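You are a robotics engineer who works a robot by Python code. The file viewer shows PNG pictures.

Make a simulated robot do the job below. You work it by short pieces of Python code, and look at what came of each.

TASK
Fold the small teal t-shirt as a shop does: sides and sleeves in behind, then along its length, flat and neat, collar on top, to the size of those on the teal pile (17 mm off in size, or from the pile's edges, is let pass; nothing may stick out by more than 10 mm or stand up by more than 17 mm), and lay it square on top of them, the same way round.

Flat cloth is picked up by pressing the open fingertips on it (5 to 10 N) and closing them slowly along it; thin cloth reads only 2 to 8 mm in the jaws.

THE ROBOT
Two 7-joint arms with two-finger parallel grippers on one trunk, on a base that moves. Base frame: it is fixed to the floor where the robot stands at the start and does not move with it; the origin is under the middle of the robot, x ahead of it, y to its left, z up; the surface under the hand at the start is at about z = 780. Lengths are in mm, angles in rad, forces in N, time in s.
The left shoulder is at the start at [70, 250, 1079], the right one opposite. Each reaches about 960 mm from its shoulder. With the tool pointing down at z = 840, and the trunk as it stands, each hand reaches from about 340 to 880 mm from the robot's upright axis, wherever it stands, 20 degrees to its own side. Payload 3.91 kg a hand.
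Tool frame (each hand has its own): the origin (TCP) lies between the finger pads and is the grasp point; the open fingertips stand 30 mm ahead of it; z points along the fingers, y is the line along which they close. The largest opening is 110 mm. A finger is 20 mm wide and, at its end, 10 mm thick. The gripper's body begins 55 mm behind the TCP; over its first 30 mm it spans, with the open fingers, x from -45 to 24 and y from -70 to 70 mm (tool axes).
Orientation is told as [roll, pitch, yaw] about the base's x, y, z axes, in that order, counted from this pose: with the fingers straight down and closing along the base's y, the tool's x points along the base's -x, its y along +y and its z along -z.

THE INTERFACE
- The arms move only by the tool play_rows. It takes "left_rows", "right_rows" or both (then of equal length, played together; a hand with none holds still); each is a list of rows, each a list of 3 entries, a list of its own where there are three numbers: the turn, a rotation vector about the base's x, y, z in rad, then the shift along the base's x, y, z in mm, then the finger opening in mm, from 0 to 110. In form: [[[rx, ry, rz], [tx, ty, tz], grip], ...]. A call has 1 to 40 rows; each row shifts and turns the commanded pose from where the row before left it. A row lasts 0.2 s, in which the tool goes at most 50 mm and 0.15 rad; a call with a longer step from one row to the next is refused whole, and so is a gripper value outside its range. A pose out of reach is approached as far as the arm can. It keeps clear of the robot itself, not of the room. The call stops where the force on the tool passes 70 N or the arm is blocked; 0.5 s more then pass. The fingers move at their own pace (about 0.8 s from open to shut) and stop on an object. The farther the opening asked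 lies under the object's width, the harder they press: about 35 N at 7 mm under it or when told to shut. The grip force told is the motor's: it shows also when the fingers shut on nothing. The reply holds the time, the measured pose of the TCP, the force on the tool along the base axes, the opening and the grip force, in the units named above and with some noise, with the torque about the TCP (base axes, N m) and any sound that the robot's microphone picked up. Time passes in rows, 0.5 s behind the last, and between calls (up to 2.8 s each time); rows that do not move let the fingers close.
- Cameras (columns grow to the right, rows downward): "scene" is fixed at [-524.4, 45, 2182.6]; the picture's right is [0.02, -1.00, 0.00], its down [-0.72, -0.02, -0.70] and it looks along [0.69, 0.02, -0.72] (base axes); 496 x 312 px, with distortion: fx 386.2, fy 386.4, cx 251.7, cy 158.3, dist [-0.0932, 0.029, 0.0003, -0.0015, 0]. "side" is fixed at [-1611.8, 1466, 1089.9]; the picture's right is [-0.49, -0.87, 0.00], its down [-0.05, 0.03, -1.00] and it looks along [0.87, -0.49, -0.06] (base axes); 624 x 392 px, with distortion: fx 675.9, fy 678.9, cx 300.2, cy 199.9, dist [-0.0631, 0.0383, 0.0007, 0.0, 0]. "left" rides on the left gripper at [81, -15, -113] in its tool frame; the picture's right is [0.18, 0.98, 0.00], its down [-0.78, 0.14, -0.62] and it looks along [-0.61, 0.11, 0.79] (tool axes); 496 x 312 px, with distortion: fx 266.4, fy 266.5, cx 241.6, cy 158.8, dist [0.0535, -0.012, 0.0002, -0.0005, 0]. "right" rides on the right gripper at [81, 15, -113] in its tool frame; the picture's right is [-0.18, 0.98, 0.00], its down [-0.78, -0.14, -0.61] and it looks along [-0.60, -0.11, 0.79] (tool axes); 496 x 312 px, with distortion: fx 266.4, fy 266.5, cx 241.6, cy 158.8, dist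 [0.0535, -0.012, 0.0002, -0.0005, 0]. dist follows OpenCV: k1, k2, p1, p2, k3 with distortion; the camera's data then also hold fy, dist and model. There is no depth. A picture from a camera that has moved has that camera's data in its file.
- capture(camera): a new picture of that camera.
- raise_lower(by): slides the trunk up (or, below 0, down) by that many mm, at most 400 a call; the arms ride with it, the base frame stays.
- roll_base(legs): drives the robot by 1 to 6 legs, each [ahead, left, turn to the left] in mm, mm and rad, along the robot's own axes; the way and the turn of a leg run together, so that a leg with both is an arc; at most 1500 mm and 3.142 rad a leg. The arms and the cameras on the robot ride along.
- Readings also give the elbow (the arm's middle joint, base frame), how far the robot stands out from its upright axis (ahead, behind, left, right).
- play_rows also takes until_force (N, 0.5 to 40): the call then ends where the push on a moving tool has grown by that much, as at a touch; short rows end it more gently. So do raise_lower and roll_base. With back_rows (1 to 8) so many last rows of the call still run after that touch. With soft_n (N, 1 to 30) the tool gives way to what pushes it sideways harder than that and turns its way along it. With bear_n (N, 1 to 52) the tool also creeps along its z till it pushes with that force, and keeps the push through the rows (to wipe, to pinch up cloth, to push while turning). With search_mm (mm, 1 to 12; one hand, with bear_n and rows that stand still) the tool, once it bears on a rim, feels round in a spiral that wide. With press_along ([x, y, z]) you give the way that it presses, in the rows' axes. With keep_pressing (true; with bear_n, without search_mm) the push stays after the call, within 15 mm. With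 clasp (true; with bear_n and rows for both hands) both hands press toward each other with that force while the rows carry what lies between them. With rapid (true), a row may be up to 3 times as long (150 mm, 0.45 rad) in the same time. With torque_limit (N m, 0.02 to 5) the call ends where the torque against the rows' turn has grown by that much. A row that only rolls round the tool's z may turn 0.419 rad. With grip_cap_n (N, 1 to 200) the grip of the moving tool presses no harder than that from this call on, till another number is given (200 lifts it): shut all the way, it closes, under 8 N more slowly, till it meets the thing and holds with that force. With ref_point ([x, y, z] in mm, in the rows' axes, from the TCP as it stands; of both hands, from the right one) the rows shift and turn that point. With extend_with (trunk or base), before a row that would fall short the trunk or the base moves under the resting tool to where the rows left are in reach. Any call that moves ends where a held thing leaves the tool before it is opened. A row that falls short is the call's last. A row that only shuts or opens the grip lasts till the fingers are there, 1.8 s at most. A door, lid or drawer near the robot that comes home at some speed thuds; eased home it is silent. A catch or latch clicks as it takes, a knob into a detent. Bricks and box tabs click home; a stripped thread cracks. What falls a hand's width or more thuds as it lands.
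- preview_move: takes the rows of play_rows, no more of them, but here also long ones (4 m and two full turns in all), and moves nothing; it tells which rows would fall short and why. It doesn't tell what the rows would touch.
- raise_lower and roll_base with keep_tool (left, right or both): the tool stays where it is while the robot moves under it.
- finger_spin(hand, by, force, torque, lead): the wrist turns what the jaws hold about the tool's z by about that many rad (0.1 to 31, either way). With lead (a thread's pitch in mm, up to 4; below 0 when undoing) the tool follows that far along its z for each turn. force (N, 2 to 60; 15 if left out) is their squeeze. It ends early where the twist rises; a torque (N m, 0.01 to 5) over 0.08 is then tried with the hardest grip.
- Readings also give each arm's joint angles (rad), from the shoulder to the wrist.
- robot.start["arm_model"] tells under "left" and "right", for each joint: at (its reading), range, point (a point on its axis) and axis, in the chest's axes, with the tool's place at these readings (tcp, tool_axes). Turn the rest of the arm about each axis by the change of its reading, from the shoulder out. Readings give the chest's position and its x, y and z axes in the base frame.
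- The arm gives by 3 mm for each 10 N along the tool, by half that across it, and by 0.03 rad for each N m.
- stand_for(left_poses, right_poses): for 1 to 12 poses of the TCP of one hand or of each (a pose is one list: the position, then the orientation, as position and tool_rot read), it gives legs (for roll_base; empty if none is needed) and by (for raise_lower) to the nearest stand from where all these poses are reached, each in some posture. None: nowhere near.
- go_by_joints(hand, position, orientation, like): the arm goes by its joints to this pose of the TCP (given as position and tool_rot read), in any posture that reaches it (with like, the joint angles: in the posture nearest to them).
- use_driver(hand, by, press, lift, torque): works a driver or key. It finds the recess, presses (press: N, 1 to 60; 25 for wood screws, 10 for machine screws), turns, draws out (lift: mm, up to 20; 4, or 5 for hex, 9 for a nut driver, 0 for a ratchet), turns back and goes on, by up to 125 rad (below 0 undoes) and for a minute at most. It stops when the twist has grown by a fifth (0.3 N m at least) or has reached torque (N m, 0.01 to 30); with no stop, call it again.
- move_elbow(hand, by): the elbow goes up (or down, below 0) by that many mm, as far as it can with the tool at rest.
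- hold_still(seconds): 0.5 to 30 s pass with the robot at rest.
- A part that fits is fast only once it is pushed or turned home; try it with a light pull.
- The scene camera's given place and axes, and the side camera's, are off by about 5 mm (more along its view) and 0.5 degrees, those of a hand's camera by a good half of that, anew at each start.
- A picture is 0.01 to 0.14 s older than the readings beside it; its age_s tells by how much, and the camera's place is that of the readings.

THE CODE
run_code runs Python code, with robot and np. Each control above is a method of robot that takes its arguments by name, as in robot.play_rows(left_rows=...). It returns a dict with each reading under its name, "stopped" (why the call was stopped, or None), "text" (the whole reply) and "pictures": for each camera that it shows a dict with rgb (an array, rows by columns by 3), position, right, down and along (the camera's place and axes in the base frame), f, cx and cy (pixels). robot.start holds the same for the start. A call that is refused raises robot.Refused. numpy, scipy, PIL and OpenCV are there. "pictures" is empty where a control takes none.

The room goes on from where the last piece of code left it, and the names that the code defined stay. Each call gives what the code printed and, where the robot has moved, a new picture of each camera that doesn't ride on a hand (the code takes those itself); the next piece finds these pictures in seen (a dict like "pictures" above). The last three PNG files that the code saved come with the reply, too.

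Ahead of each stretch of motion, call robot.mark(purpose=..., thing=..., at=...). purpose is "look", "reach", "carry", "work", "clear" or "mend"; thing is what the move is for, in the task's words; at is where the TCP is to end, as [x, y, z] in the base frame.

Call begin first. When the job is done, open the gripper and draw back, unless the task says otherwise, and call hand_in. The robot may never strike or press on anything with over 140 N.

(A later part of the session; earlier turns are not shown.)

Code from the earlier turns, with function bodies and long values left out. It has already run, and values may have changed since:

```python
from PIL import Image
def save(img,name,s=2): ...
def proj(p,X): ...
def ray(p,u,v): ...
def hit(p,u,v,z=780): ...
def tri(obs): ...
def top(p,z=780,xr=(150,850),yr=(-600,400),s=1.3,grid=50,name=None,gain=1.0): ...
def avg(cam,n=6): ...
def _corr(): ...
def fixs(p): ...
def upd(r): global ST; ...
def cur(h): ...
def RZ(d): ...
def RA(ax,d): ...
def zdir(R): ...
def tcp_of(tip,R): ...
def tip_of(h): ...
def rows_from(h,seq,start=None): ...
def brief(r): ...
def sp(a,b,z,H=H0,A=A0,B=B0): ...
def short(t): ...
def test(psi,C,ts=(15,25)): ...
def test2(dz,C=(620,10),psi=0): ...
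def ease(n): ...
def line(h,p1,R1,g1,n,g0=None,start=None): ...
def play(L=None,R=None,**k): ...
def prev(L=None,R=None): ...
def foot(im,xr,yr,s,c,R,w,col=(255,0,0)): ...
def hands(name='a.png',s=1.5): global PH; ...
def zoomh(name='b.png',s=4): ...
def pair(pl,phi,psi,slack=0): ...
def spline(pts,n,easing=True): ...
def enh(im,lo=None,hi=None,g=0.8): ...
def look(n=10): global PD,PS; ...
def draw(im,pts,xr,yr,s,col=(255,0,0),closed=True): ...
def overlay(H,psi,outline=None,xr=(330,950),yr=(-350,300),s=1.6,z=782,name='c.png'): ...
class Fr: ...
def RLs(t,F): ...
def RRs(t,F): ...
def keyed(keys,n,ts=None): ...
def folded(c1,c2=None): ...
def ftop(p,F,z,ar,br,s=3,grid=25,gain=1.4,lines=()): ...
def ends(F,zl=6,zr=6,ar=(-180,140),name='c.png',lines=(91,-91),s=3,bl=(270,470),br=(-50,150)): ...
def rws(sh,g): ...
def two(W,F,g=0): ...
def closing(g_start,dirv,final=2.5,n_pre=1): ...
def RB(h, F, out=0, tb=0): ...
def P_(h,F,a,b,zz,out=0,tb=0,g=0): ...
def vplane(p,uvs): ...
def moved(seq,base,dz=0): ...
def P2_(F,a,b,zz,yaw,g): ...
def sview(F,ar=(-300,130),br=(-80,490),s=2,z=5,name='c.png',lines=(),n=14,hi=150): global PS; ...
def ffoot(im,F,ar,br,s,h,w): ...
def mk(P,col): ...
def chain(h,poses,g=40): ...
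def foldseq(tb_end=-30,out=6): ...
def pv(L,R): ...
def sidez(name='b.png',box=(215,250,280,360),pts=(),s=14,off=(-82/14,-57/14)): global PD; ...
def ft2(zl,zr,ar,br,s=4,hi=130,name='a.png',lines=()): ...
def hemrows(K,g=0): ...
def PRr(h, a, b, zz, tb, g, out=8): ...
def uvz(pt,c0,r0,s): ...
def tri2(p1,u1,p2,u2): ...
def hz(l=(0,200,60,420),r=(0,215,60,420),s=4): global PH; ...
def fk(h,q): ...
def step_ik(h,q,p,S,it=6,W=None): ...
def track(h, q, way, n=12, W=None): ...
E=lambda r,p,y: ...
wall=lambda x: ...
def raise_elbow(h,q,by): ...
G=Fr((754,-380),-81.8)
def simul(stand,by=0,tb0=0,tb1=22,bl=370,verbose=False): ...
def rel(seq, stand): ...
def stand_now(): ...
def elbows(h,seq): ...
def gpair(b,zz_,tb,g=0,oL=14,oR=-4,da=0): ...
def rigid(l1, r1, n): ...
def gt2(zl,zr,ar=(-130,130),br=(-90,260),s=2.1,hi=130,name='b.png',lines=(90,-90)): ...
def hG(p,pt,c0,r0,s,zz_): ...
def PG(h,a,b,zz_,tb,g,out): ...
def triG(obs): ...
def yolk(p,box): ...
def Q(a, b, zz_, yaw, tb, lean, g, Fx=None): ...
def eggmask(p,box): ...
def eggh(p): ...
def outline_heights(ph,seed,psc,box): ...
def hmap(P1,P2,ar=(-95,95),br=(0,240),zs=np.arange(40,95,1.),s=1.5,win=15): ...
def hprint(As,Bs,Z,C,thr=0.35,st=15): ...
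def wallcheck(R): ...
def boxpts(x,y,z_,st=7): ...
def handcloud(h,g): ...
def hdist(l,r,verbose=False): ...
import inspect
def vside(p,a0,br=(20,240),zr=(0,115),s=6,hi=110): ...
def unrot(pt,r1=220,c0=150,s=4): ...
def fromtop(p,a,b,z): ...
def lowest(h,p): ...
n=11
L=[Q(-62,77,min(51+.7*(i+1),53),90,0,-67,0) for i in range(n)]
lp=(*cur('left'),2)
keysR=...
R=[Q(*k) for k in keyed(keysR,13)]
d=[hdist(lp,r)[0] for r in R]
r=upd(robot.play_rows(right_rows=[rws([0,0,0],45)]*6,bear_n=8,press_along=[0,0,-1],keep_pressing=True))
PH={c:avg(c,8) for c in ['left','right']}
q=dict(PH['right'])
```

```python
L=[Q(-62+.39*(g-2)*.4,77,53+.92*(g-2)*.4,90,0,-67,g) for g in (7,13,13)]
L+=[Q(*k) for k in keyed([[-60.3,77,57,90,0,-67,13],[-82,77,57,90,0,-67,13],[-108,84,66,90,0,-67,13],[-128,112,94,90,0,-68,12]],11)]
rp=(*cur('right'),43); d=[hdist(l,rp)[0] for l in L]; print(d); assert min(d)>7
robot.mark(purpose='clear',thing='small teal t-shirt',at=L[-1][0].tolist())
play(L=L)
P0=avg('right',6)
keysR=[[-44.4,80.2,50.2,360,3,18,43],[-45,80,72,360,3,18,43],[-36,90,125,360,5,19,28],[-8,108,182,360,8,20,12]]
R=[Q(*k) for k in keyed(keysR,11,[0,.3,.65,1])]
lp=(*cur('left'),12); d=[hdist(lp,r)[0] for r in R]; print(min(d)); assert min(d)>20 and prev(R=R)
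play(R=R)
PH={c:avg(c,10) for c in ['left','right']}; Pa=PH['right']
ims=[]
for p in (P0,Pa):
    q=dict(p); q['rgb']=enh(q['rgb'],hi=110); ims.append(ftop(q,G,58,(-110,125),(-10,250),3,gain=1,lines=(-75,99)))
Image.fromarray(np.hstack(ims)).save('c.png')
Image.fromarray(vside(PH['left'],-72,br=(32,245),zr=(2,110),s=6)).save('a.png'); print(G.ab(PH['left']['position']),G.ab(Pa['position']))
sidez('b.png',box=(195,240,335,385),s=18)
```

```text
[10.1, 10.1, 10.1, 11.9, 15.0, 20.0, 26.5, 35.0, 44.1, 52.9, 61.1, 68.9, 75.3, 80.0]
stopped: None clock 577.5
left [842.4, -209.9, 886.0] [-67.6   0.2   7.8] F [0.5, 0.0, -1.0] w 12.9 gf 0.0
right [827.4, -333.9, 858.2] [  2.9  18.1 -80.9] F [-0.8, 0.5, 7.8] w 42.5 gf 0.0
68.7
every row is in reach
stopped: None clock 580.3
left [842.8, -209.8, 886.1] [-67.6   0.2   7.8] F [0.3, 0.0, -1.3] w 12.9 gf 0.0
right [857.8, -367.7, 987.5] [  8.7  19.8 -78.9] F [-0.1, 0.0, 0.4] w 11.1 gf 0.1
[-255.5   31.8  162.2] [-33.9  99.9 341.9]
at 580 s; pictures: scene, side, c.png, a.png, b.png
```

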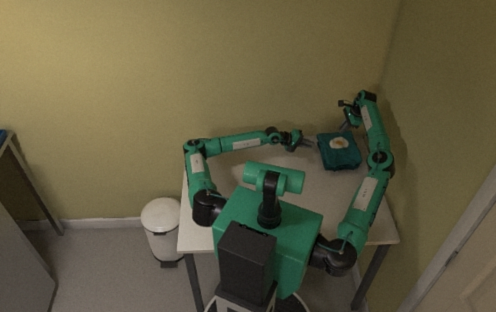

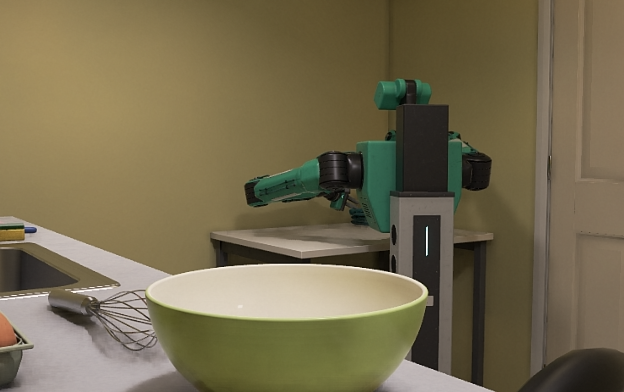

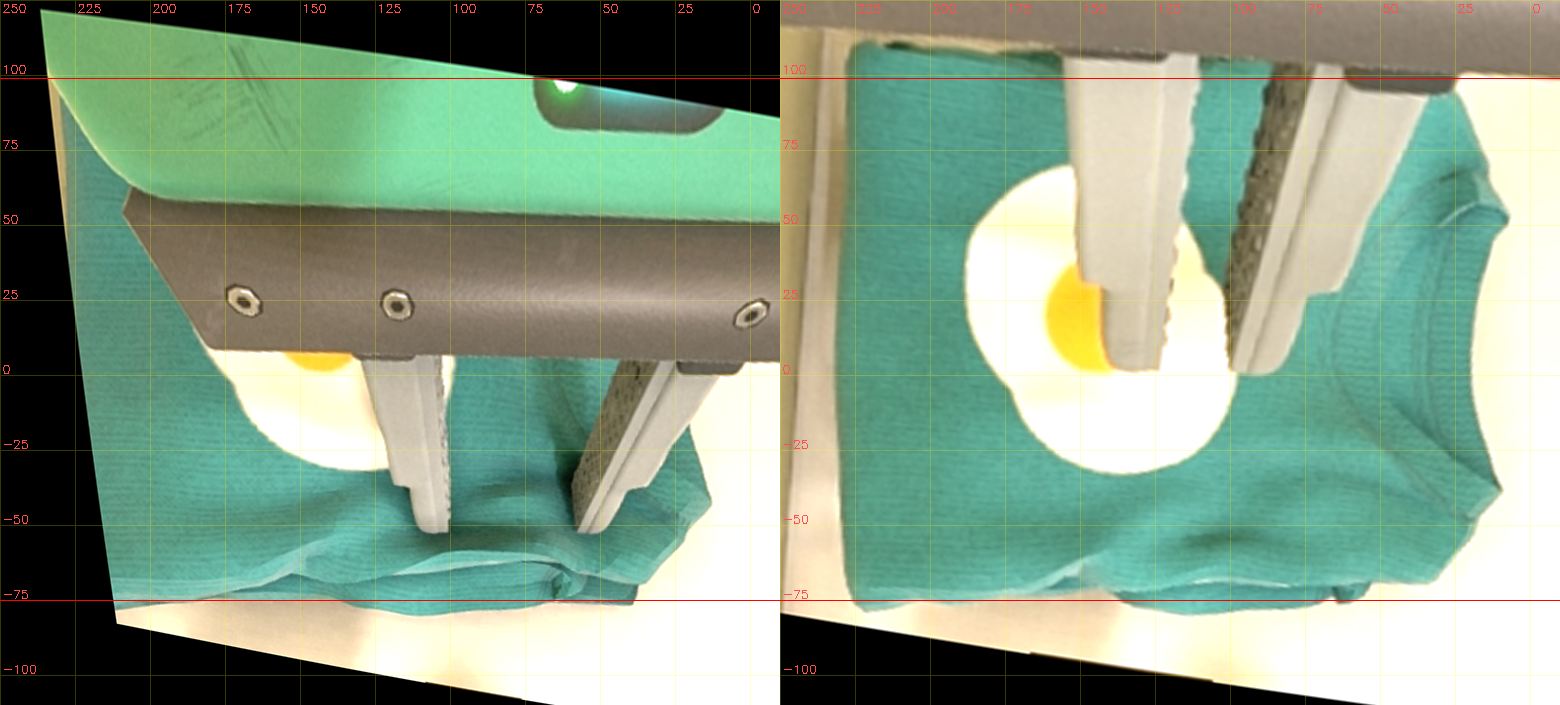

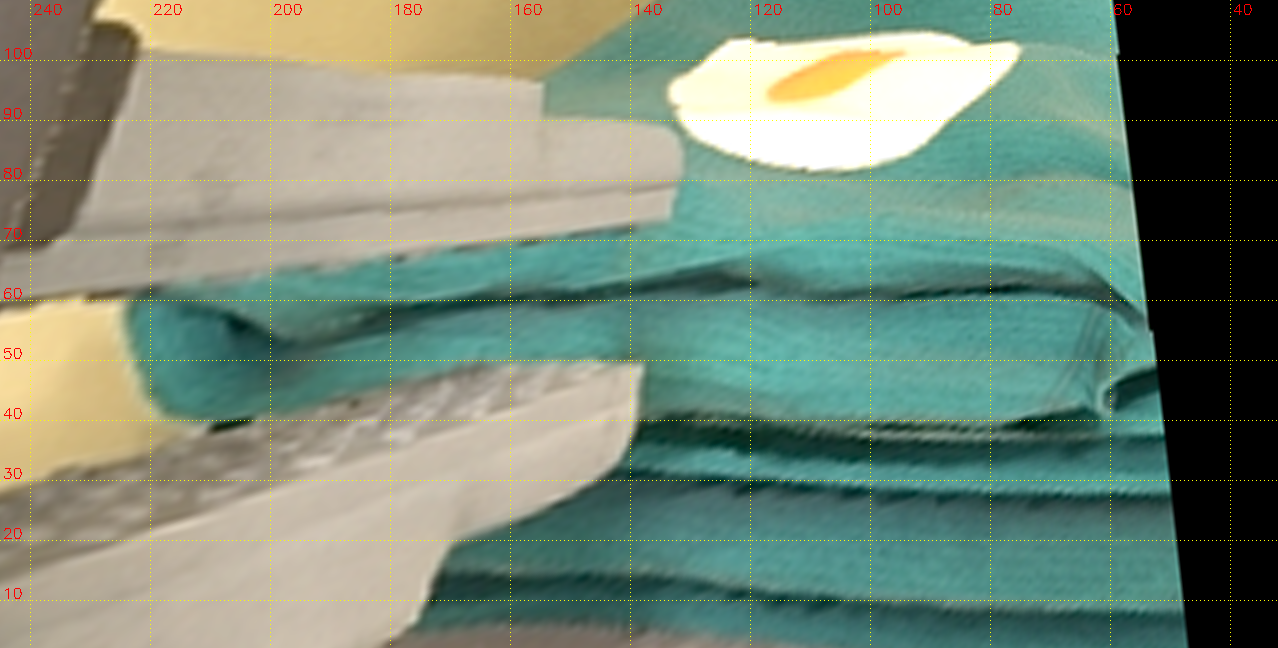

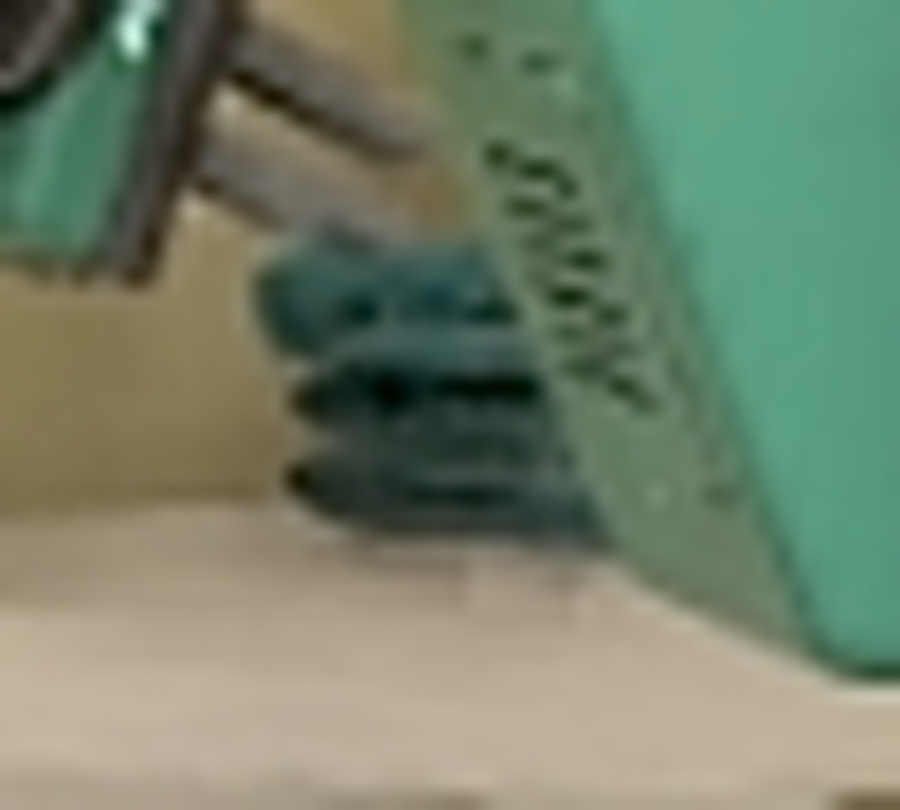

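```python
R=[Q(*k) for k in keyed([[-8,108,182,360,8,20,12],[66,102,182,360,13,17,12]],7)]
wallcheck(R); assert prev(R=R)
robot.mark(purpose='clear',thing='small teal t-shirt',at=R[-1][0].tolist())
play(R=R); Pb=avg('right',10)
print(G.ab(Pa['position']),G.ab(Pb['position']))
hm=hmap(Pa,Pb,ar=(-90,105),zs=np.arange(44,95,1.)); hprint(*hm)
q=dict(Pb); q['rgb']=enh(q['rgb'],hi=110); Image.fromarray(ftop(q,G,58,(-30,135),(-10,250),5,gain=1,lines=(100,110))).save('c.png')
PS=avg('scene',16); save(enh(PS['rgb'][122:178,305:372],hi=130),'b.png',14)
save(np.rot90(enh(PH['left']['rgb'][0:220,150:400],hi=110),-1),'a.png',4)
```

```text
elbow clear 71 cam clear 153 wrist clear 16 err 0.0
every row is in reach
stopped: None clock 582.2
left [842.9, -209.6, 886.0] [-67.6   0.2   7.8] F [0.8, 0.1, -1.0] w 12.9 gf 0.1
right [859.1, -440.5, 989.6] [ 13.4  16.5 -77.8] F [-0.1, -0.4, 0.5] w 11.1 gf 0.0
[-33.9  99.9 341.9] [ 31.4  80.1 340.8]
     225 210 195 180 165 150 135 120 105  90  75  60  45  30  15
  75  59  66  62  53  53   .   .   .   .   .   .   .   .  45  45
  60  52  65  49  52  52   .   .   .   .   .   .   .   .  46  49
  45  56  63  61  55  59   .   .  56  58   .   .   .  47  44  44
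  30  60  59  62  65  57  62   .   .  65   .   .  89  49  78  52
  15  64  77  62  63  61  63   .   .  44   .   .  50  50  52  44
   0  58  60  62  63  64  61   .   .  44  44   .  49  47  52  44
 -15   .   .   .  64   .   .   .   .  56  65  62  53  48  48   .
 -30   .   .   .   .   .   .   .   .   .   .   .  56  52  48  44
 -45   .   .   .   .   .   .   .   .   .   .   .   .   .   .   .
 -60   .   .   .   .   .   .   .   .   .   .   .   .   .   .   .
 -75   .   .   .   .   .   .   .   .   .   .   .   .   .   .   .
at 582 s; pictures: scene, side, c.png, b.png, a.png
```

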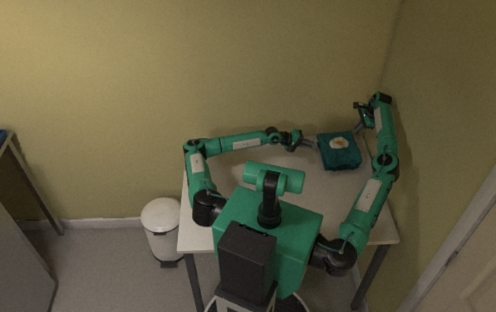

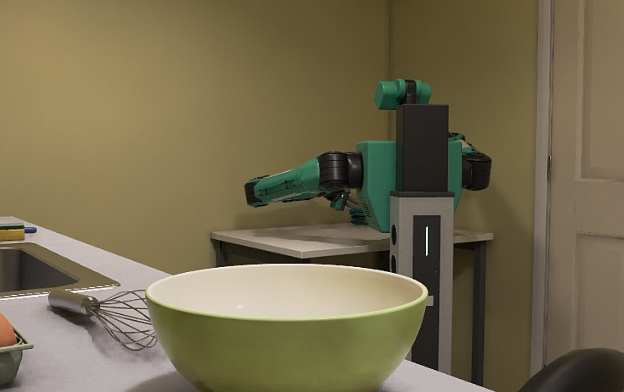

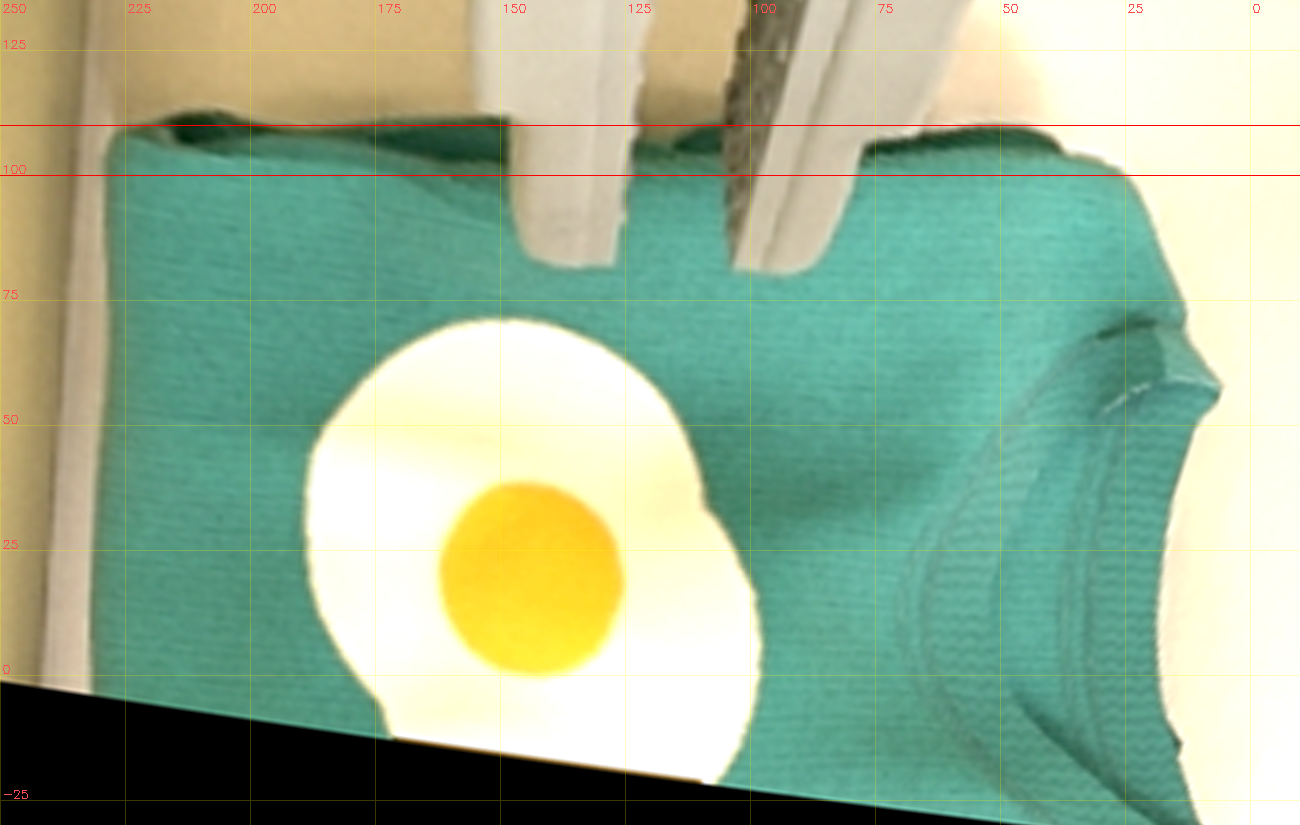

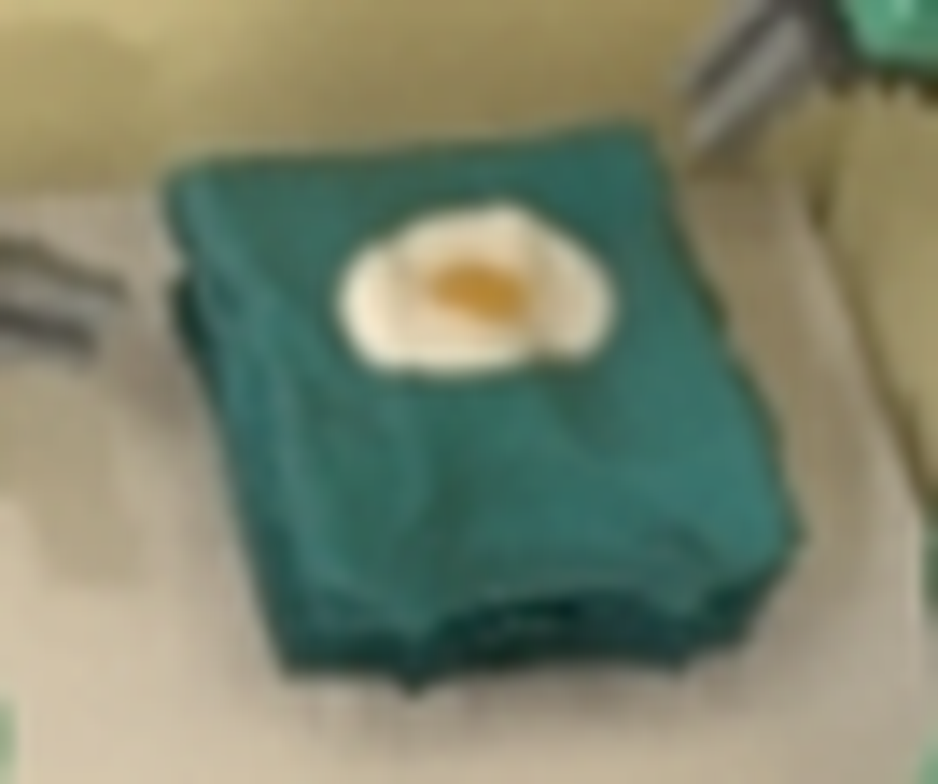

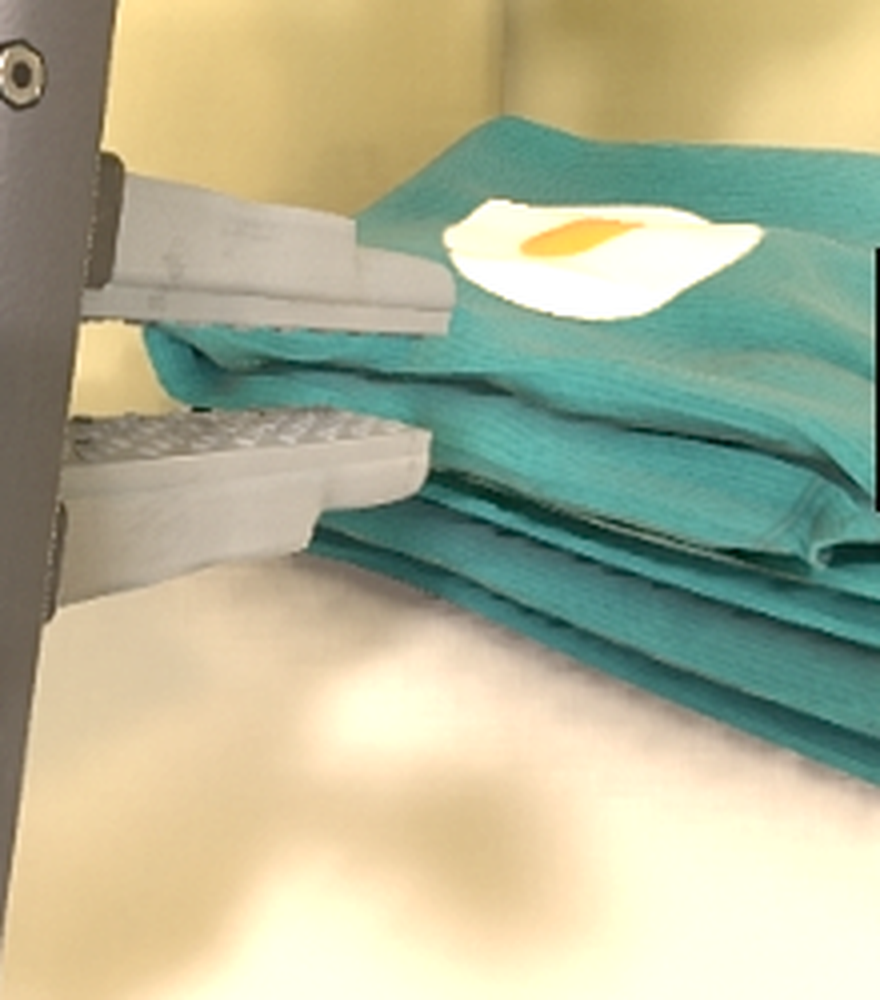

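```python
keysL=[[-128,112,94,90,0,-68,12],[-116,112,62,90,0,-64,16],[-98,112,45,90,0,-62,17],[-76,112,43,90,0,-62,17]]
keysR=[[66,102,182,360,13,17,12],[10,110,150,360,8,18,30],[-36,114,104,360,4,18,45]]
n=12
L=[Q(*k) for k in keyed(keysL,n)]; R=[Q(*k) for k in keyed(keysR,n)]
d=[hdist(l,r)[0] for l,r in zip(L,R)]; print(min(d),min(lowest('left',l) for l in L)); wallcheck(R); assert min(d)>22 and prev(L=L,R=R)
robot.mark(purpose='reach',thing='small teal t-shirt',at=L[-1][0].tolist())
play(L=L,R=R)
PH={c:avg(c,8) for c in ['left','right']}
save(np.rot90(enh(PH['left']['rgb'][0:220,150:400],hi=110),-1),'a.png',4)
q=dict(PH['right']); q['rgb']=enh(q['rgb'],hi=110); Image.fromarray(ftop(q,G,50,(-115,10),(0,240),5,gain=1,lines=(-75,))).save('c.png'); print(G.ab(q['position']))
```

```text
46.0 21.098751336675832
elbow clear 73 cam clear 159 wrist clear 22 err 0.0
every row is in reach
stopped: None clock 585.1
left [849.9, -262.7, 837.0] [-62.4  -0.3   8.4] F [0.7, 0.2, -1.4] w 15.9 gf 0.0
right [861.2, -337.6, 911.7] [  4.1  18.  -80.7] F [0.0, -0.3, 0.3] w 43.3 gf 0.1
[-67.7 117.3 264.8]
at 585 s; pictures: scene, side, a.png, c.png
```

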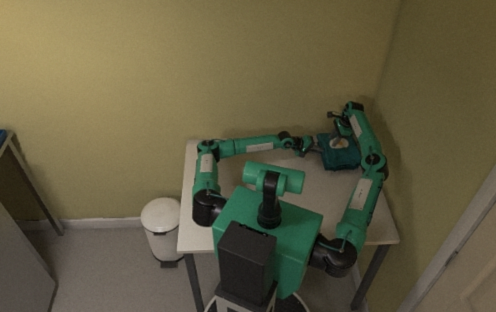

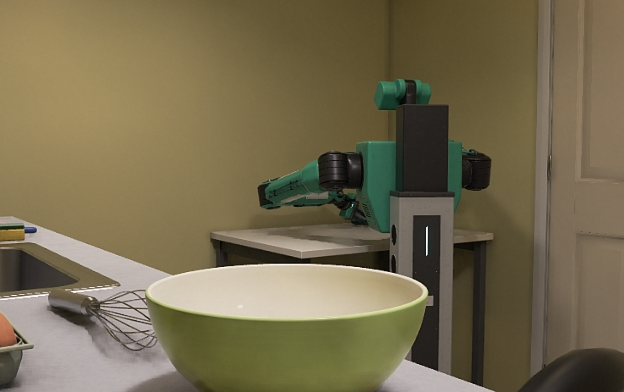

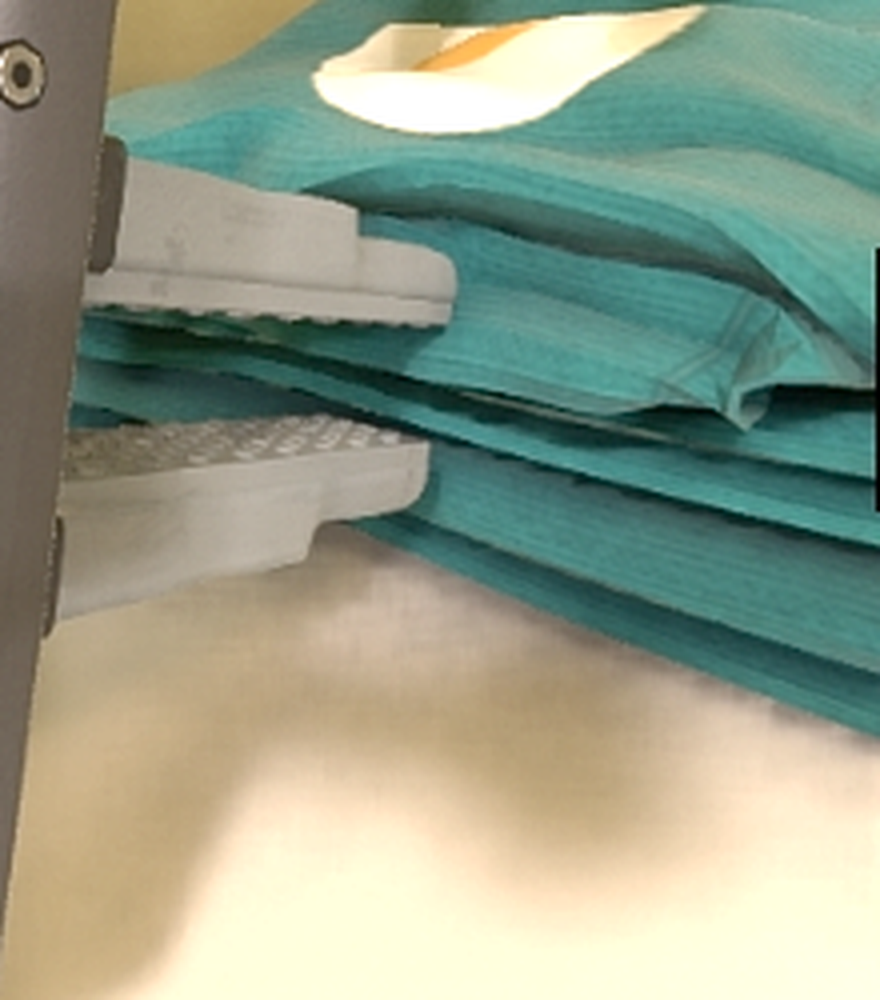

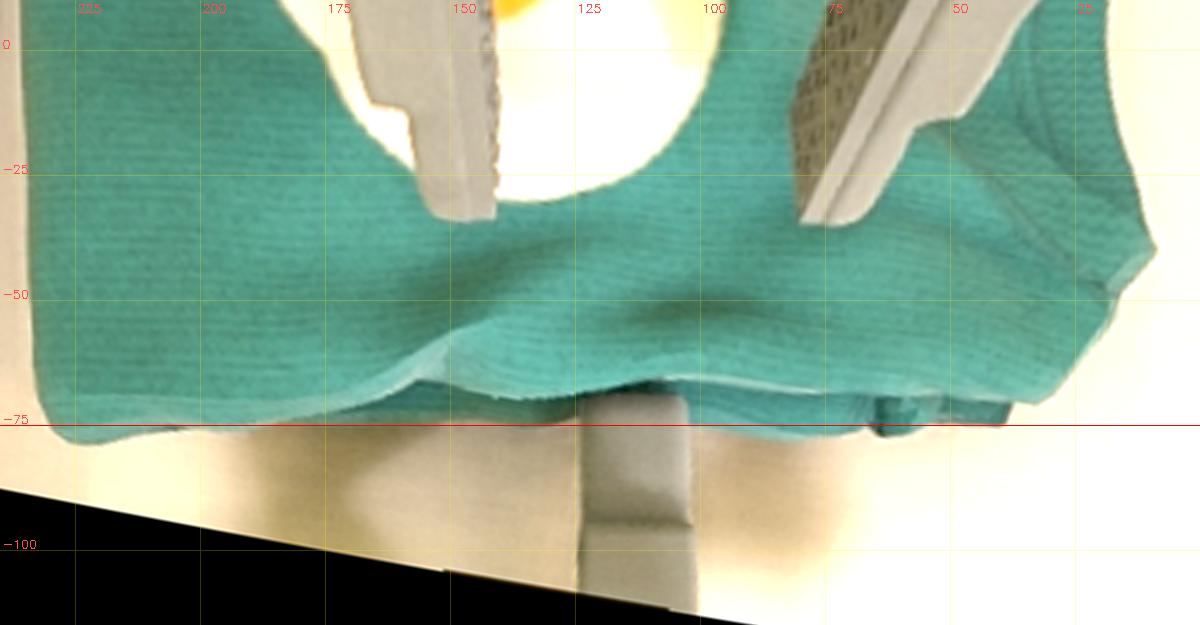

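```python
L=[Q(-76-1.5*(i+1)/4,112,43+6*(i+1)/4,90,0,-62,g) for i,g in enumerate([12,8,4,0])]+[Q(-77.5,112,49,90,0,-62,0)]*2
L+=[Q(*k) for k in keyed([[-77.5,112,49,90,0,-62,0],[-72,112,52.5,90,0,-65,0],[-63,112,53.5,90,0,-67,0]],6)]
robot.mark(purpose='work',thing='small teal t-shirt',at=L[-1][0].tolist())
play(L=L)
PH={c:avg(c,8) for c in ['left','right']}
save(np.rot90(enh(PH['left']['rgb'][0:220,150:400],hi=110),-1),'a.png',4)
q=dict(PH['right']); q['rgb']=enh(q['rgb'],hi=110); Image.fromarray(ftop(q,G,50,(-115,10),(0,240),5,gain=1,lines=(-75,))).save('c.png')
```

```text
stopped: None clock 587.8
left [852.1, -274.9, 845.8] [-67.   -0.1   8.2] F [0.4, 1.1, -1.1] w 0.0 gf 27.4
right [861.1, -337.7, 912.0] [  4.1  18.  -80.6] F [0.0, 0.0, 0.3] w 43.3 gf 0.0
at 588 s; pictures: scene, side, a.png, c.png
```

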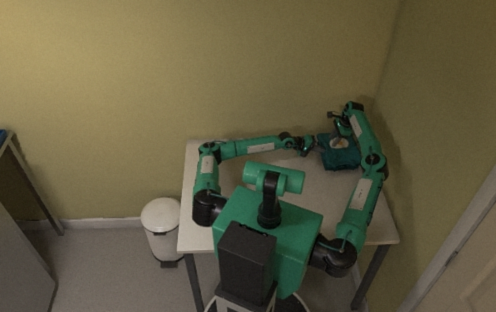

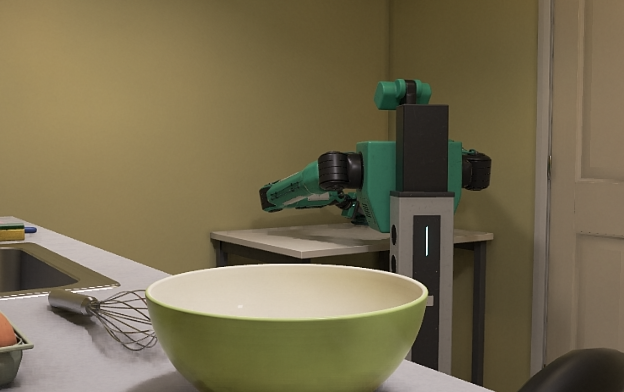

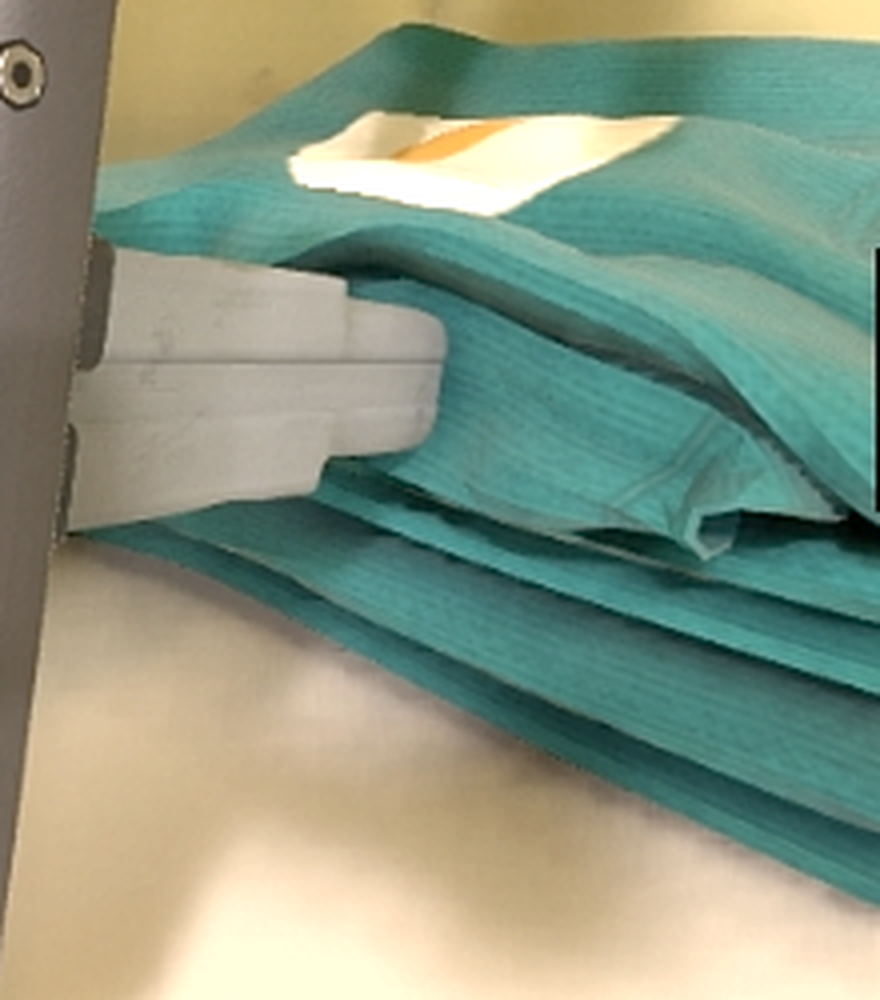

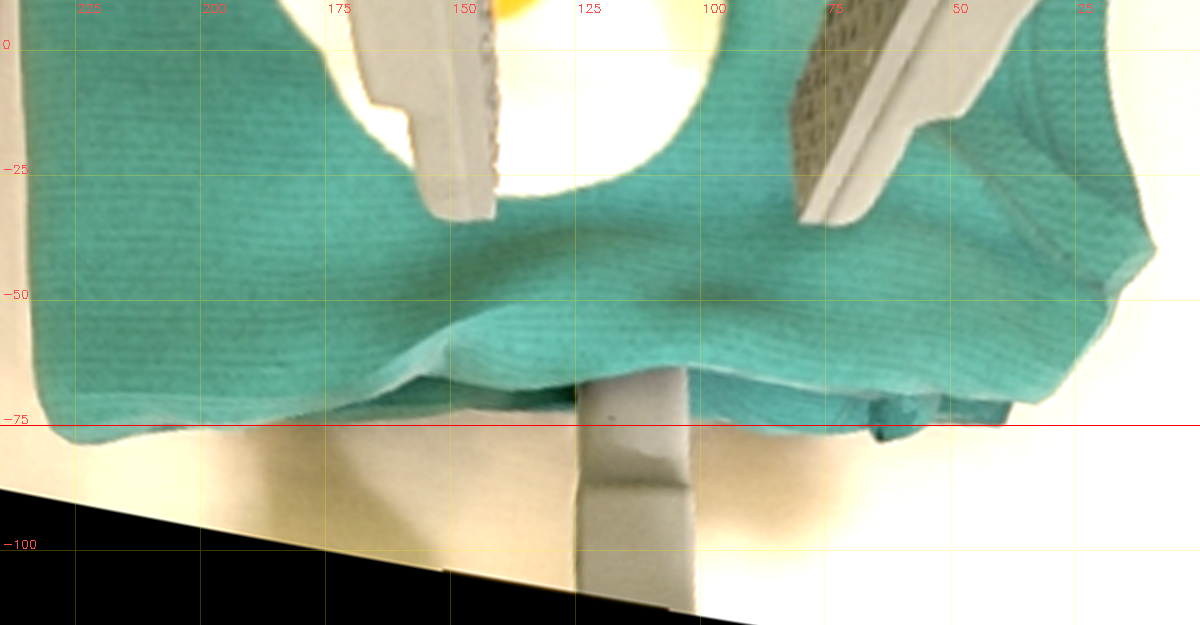

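```python
print(cur('left'),cur('right'))
print(tip_of('left'),tip_of('right'))
pl=avg('left');pr=avg('right')
from PIL import Image
im=np.hstack([pl['rgb'],pr['rgb']]).astype(np.uint8)
Image.fromarray(im).resize((im.shape[1]*2,im.shape[0]*2),Image.LANCZOS).save('a.png')
```

```text
(array([ 852.1, -274.9,  845.8]), Rotation.from_matrix(array([[ 0.98979093, -0.053911  , -0.13193754],
                            [ 0.14251285,  0.38734286,  0.91085432],
                            [ 0.002     , -0.92035815,  0.39107146]]))) (array([ 861.1, -337.7,  912. ]), Rotation.from_matrix(array([[ 0.15509195,  0.9876823 , -0.02074031],
                            [-0.9383755 ,  0.14072069, -0.31567247],
                            [-0.30886552,  0.06842046,  0.94864152]])))
[ 856.05812629 -302.22562972  834.06785627] [ 861.72220943 -328.2298259   883.54075444]
at 588 s; pictures: a.png
```

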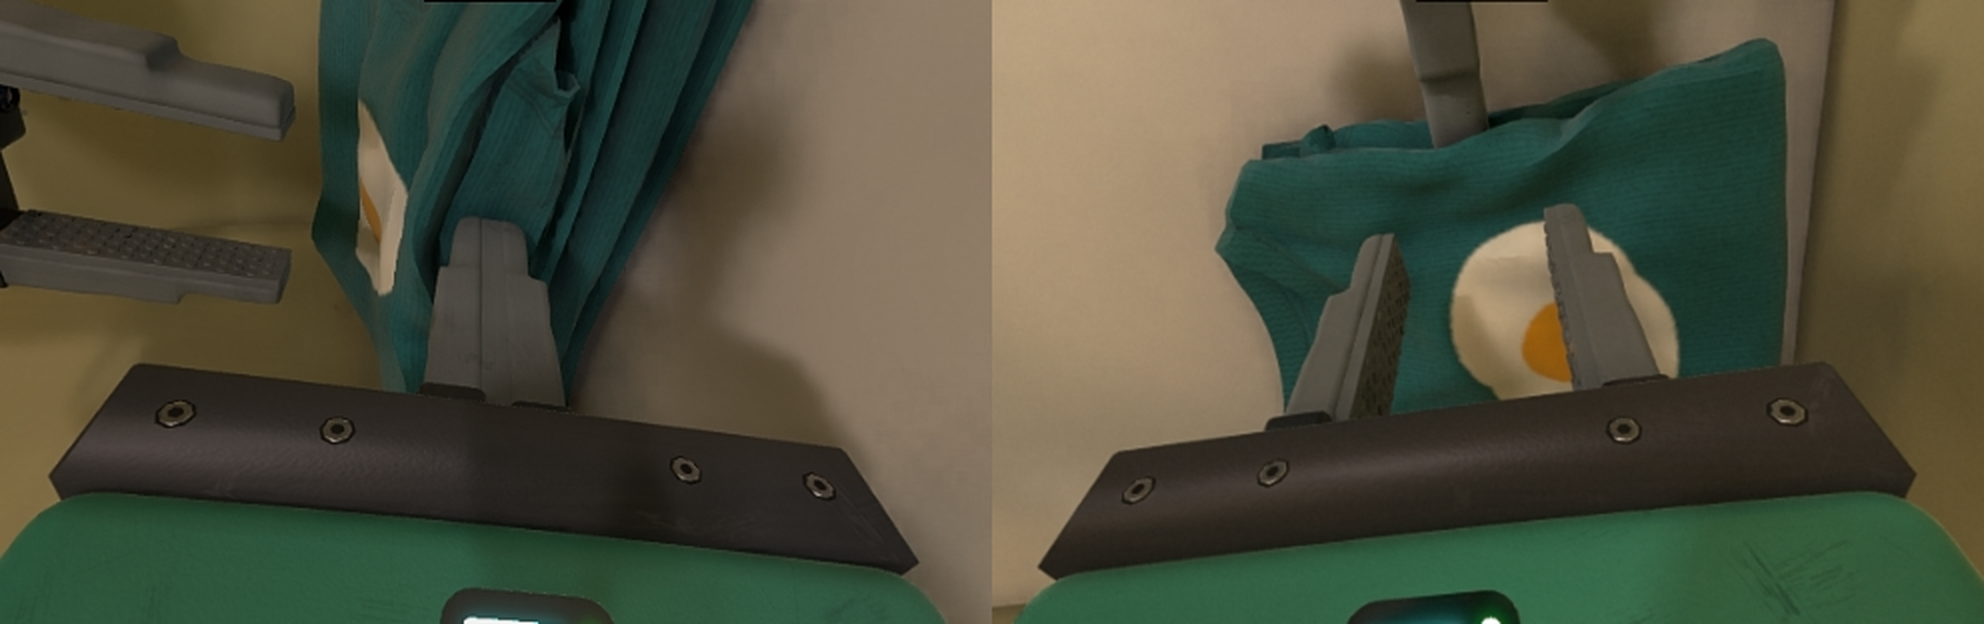

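```python
Lp=Q(-63,112,53.5,90,0,-67,0)
R=[Q(*k) for k in keyed([[-36,114,104,360,4,18,45],[-42,114,78,360,3,18,45],[-44,114,57,360,3,18,45]],6)]
print([round(float(hdist(Lp,r)),1) for r in R]); wallcheck(R)
if prev(R=R):
    robot.mark(purpose='work',thing='teal t-shirt (press the ridge at its left edge flat)',at=R[-1][0].tolist())
    r=play(R=R)
    r=upd(robot.play_rows(right_rows=[rws([0,0,0],45)]*6,bear_n=8,press_along=[0,0,-1],keep_pressing=True)); brief(r)
    print(G.ab(tip_of('right')),tip_of('right')[2]-780)
    pl=avg('left');pr=avg('right')
    im=np.hstack([pl['rgb'],pr['rgb']]).astype(np.uint8)
    Image.fromarray(im).resize((im.shape[1]*2,im.shape[0]*2),Image.LANCZOS).save('a.png')
```

```text
Traceback (most recent call last):
  File "code233", line 3, in <module>
    print([round(float(hdist(Lp,r)),1) for r in R]); wallcheck(R)
                 ~~~~~^^^^^^^^^^^^^
TypeError: float() argument must be a string or a real number, not 'tuple'
at 588 s; pictures: none, as the robot has not moved
```

```python
print([hdist(Lp,r) for r in R]); wallcheck(R)
if prev(R=R):
    robot.mark(purpose='work',thing='teal t-shirt (press the ridge at its left edge flat)',at=R[-1][0].tolist())
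    r=play(R=R)
    r=upd(robot.play_rows(right_rows=[rws([0,0,0],45)]*6,bear_n=8,press_along=[0,0,-1],keep_pressing=True)); brief(r)
    print(G.ab(tip_of('right')),tip_of('right')[2]-780)
    pl=avg('left');pr=avg('right')
    im=np.hstack([pl['rgb'],pr['rgb']]).astype(np.uint8)
    Image.fromarray(im).resize((im.shape[1]*2,im.shape[0]*2),Image.LANCZOS).save('a.png')
```

```text
[(33.6, 'fingers', 'fingers'), (24.9, 'fingers', 'fingers'), (16.0, 'fingers', 'fingers'), (10.5, 'fingers', 'fingers'), (10.9, 'fingers', 'fingers'), (11.2, 'fingers', 'fingers')]
elbow clear 104 cam clear 257 wrist clear 120 err 0.0
every row is in reach
stopped: None clock 589.7
left [851.7, -274.5, 845.5] [-66.9  -0.1   8.3] F [0.6, 0.6, -0.6] w 0.0 gf 27.1
right [860.3, -329.1, 865.7] [  3.6  18.1 -80.8] F [-0.1, -0.1, 1.1] w 43.3 gf 0.1
stopped: None clock 591.4
left [851.2, -274.2, 845.6] [-66.9  -0.1   8.2] F [0.6, 0.6, -0.8] w 0.0 gf 27.8
right [860.0, -329.4, 860.1] [  3.1  18.2 -80.9] F [-0.4, -0.7, 6.8] w 43.3 gf 0.6
[-44.3 113.6  51.6] 51.63630520567858
at 595 s; pictures: scene, side, a.png
```

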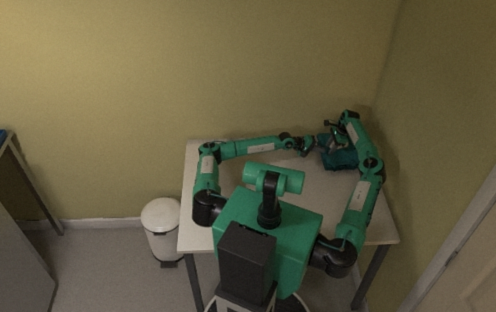

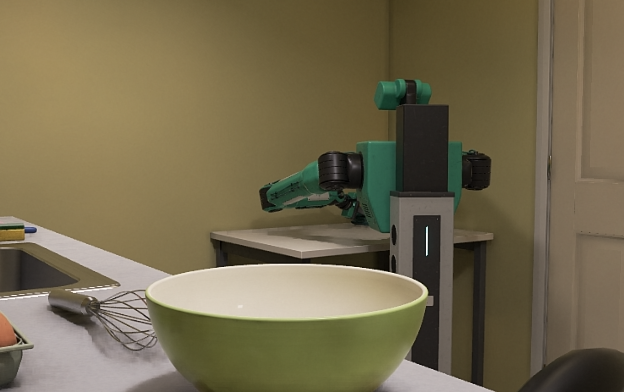

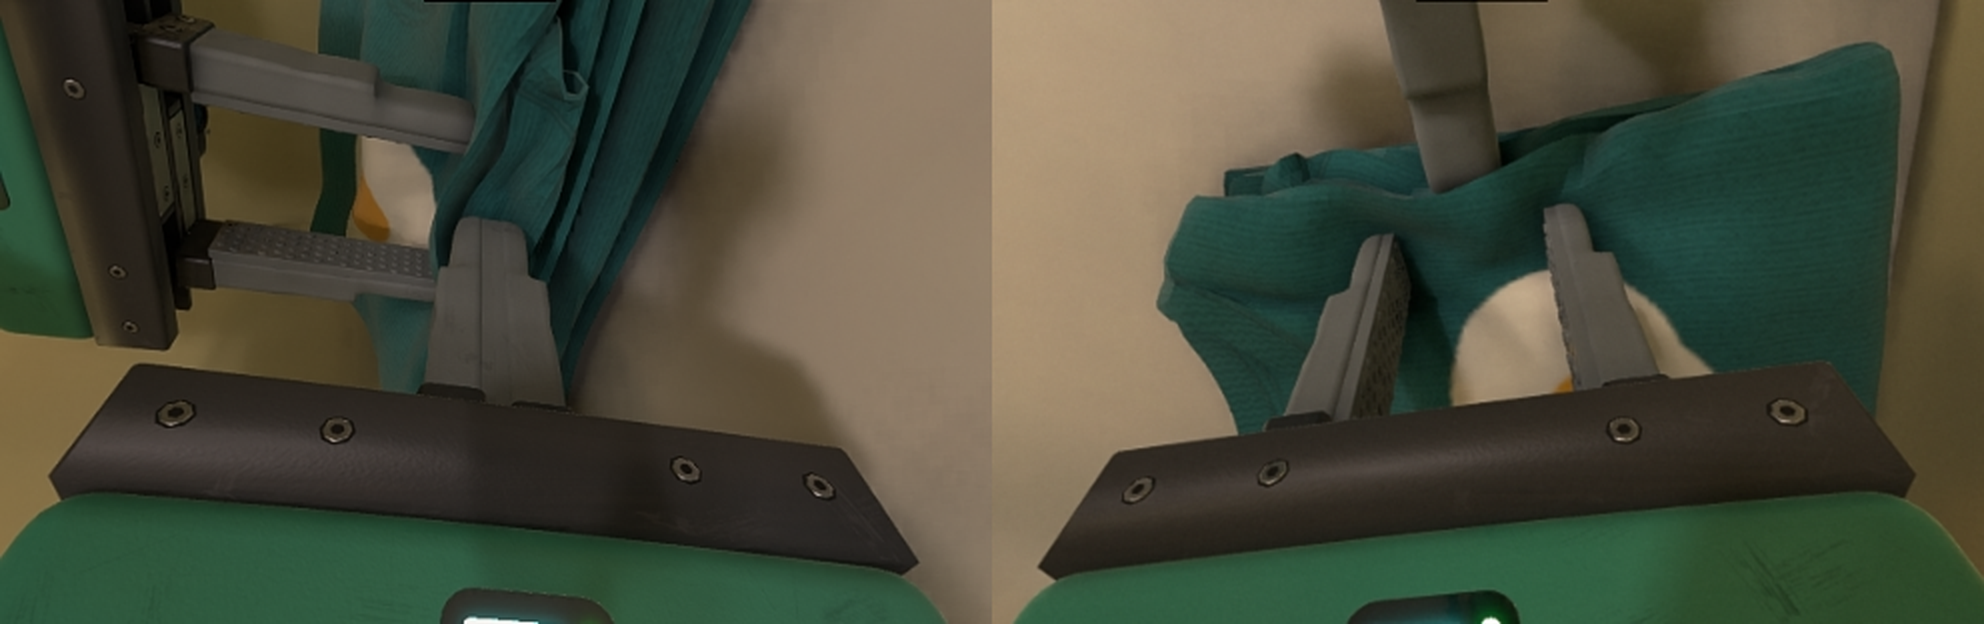

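```python
L=[Q(*k) for k in keyed([[-63,112,53.5,90,0,-67,0],[-82,112,56,90,0,-67,0],[-108,112,66,90,0,-67,0],[-128,112,94,90,0,-68,12]],9)]
if prev(L=L):
    robot.mark(purpose='clear',thing='teal t-shirt (left fingers out from its edge)',at=L[-1][0].tolist())
    r=play(L=L)
    pl=avg('left');pr=avg('right')
    im0=np.hstack([pl['rgb'],pr['rgb']]).astype(np.uint8)
    R=[Q(*k) for k in keyed([[-44,114,53,360,3,18,45],[-43,114,80,360,3,18,45],[-30,112,125,360,5,19,35],[-8,108,182,360,8,20,12]],10)]
    wallcheck(R)
    if prev(R=R):
        robot.mark(purpose='clear',thing='teal t-shirt (right fingers up from it)',at=R[-1][0].tolist())
        r=play(R=R)
        PL=avg('left');P1=avg('right')
        im=np.vstack([im0,np.hstack([PL['rgb'],P1['rgb']]).astype(np.uint8)])
        Image.fromarray(im).resize((im.shape[1]*2,im.shape[0]*2),Image.LANCZOS).save('a.png')
        q=dict(P1); q['rgb']=enh(q['rgb'],hi=130)
        Image.fromarray(np.hstack([ftop(q,G,z,(-120,140),(-30,260),3,gain=1,lines=(-78,-68)) for z in (42,58)])).save('b.png')
```

```text
every row is in reach
stopped: None clock 597.4
left [842.5, -209.9, 884.7] [-67.9   0.1   8.3] F [0.5, 0.0, -1.3] w 11.8 gf 0.1
right [860.3, -329.4, 859.8] [  3.   18.2 -81. ] F [-1.1, -0.3, 8.0] w 43.3 gf 0.6
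elbow clear 91 cam clear 220 wrist clear 81 err 0.0
every row is in reach
stopped: None clock 599.8
left [843.7, -210.8, 884.1] [-67.9   0.1   8.3] F [0.7, -0.1, -1.2] w 11.8 gf 0.0
right [857.6, -366.9, 988.1] [  8.7  19.4 -78.7] F [0.0, 0.1, 0.3] w 12.2 gf 0.1
at 600 s; pictures: scene, side, a.png, b.png
```

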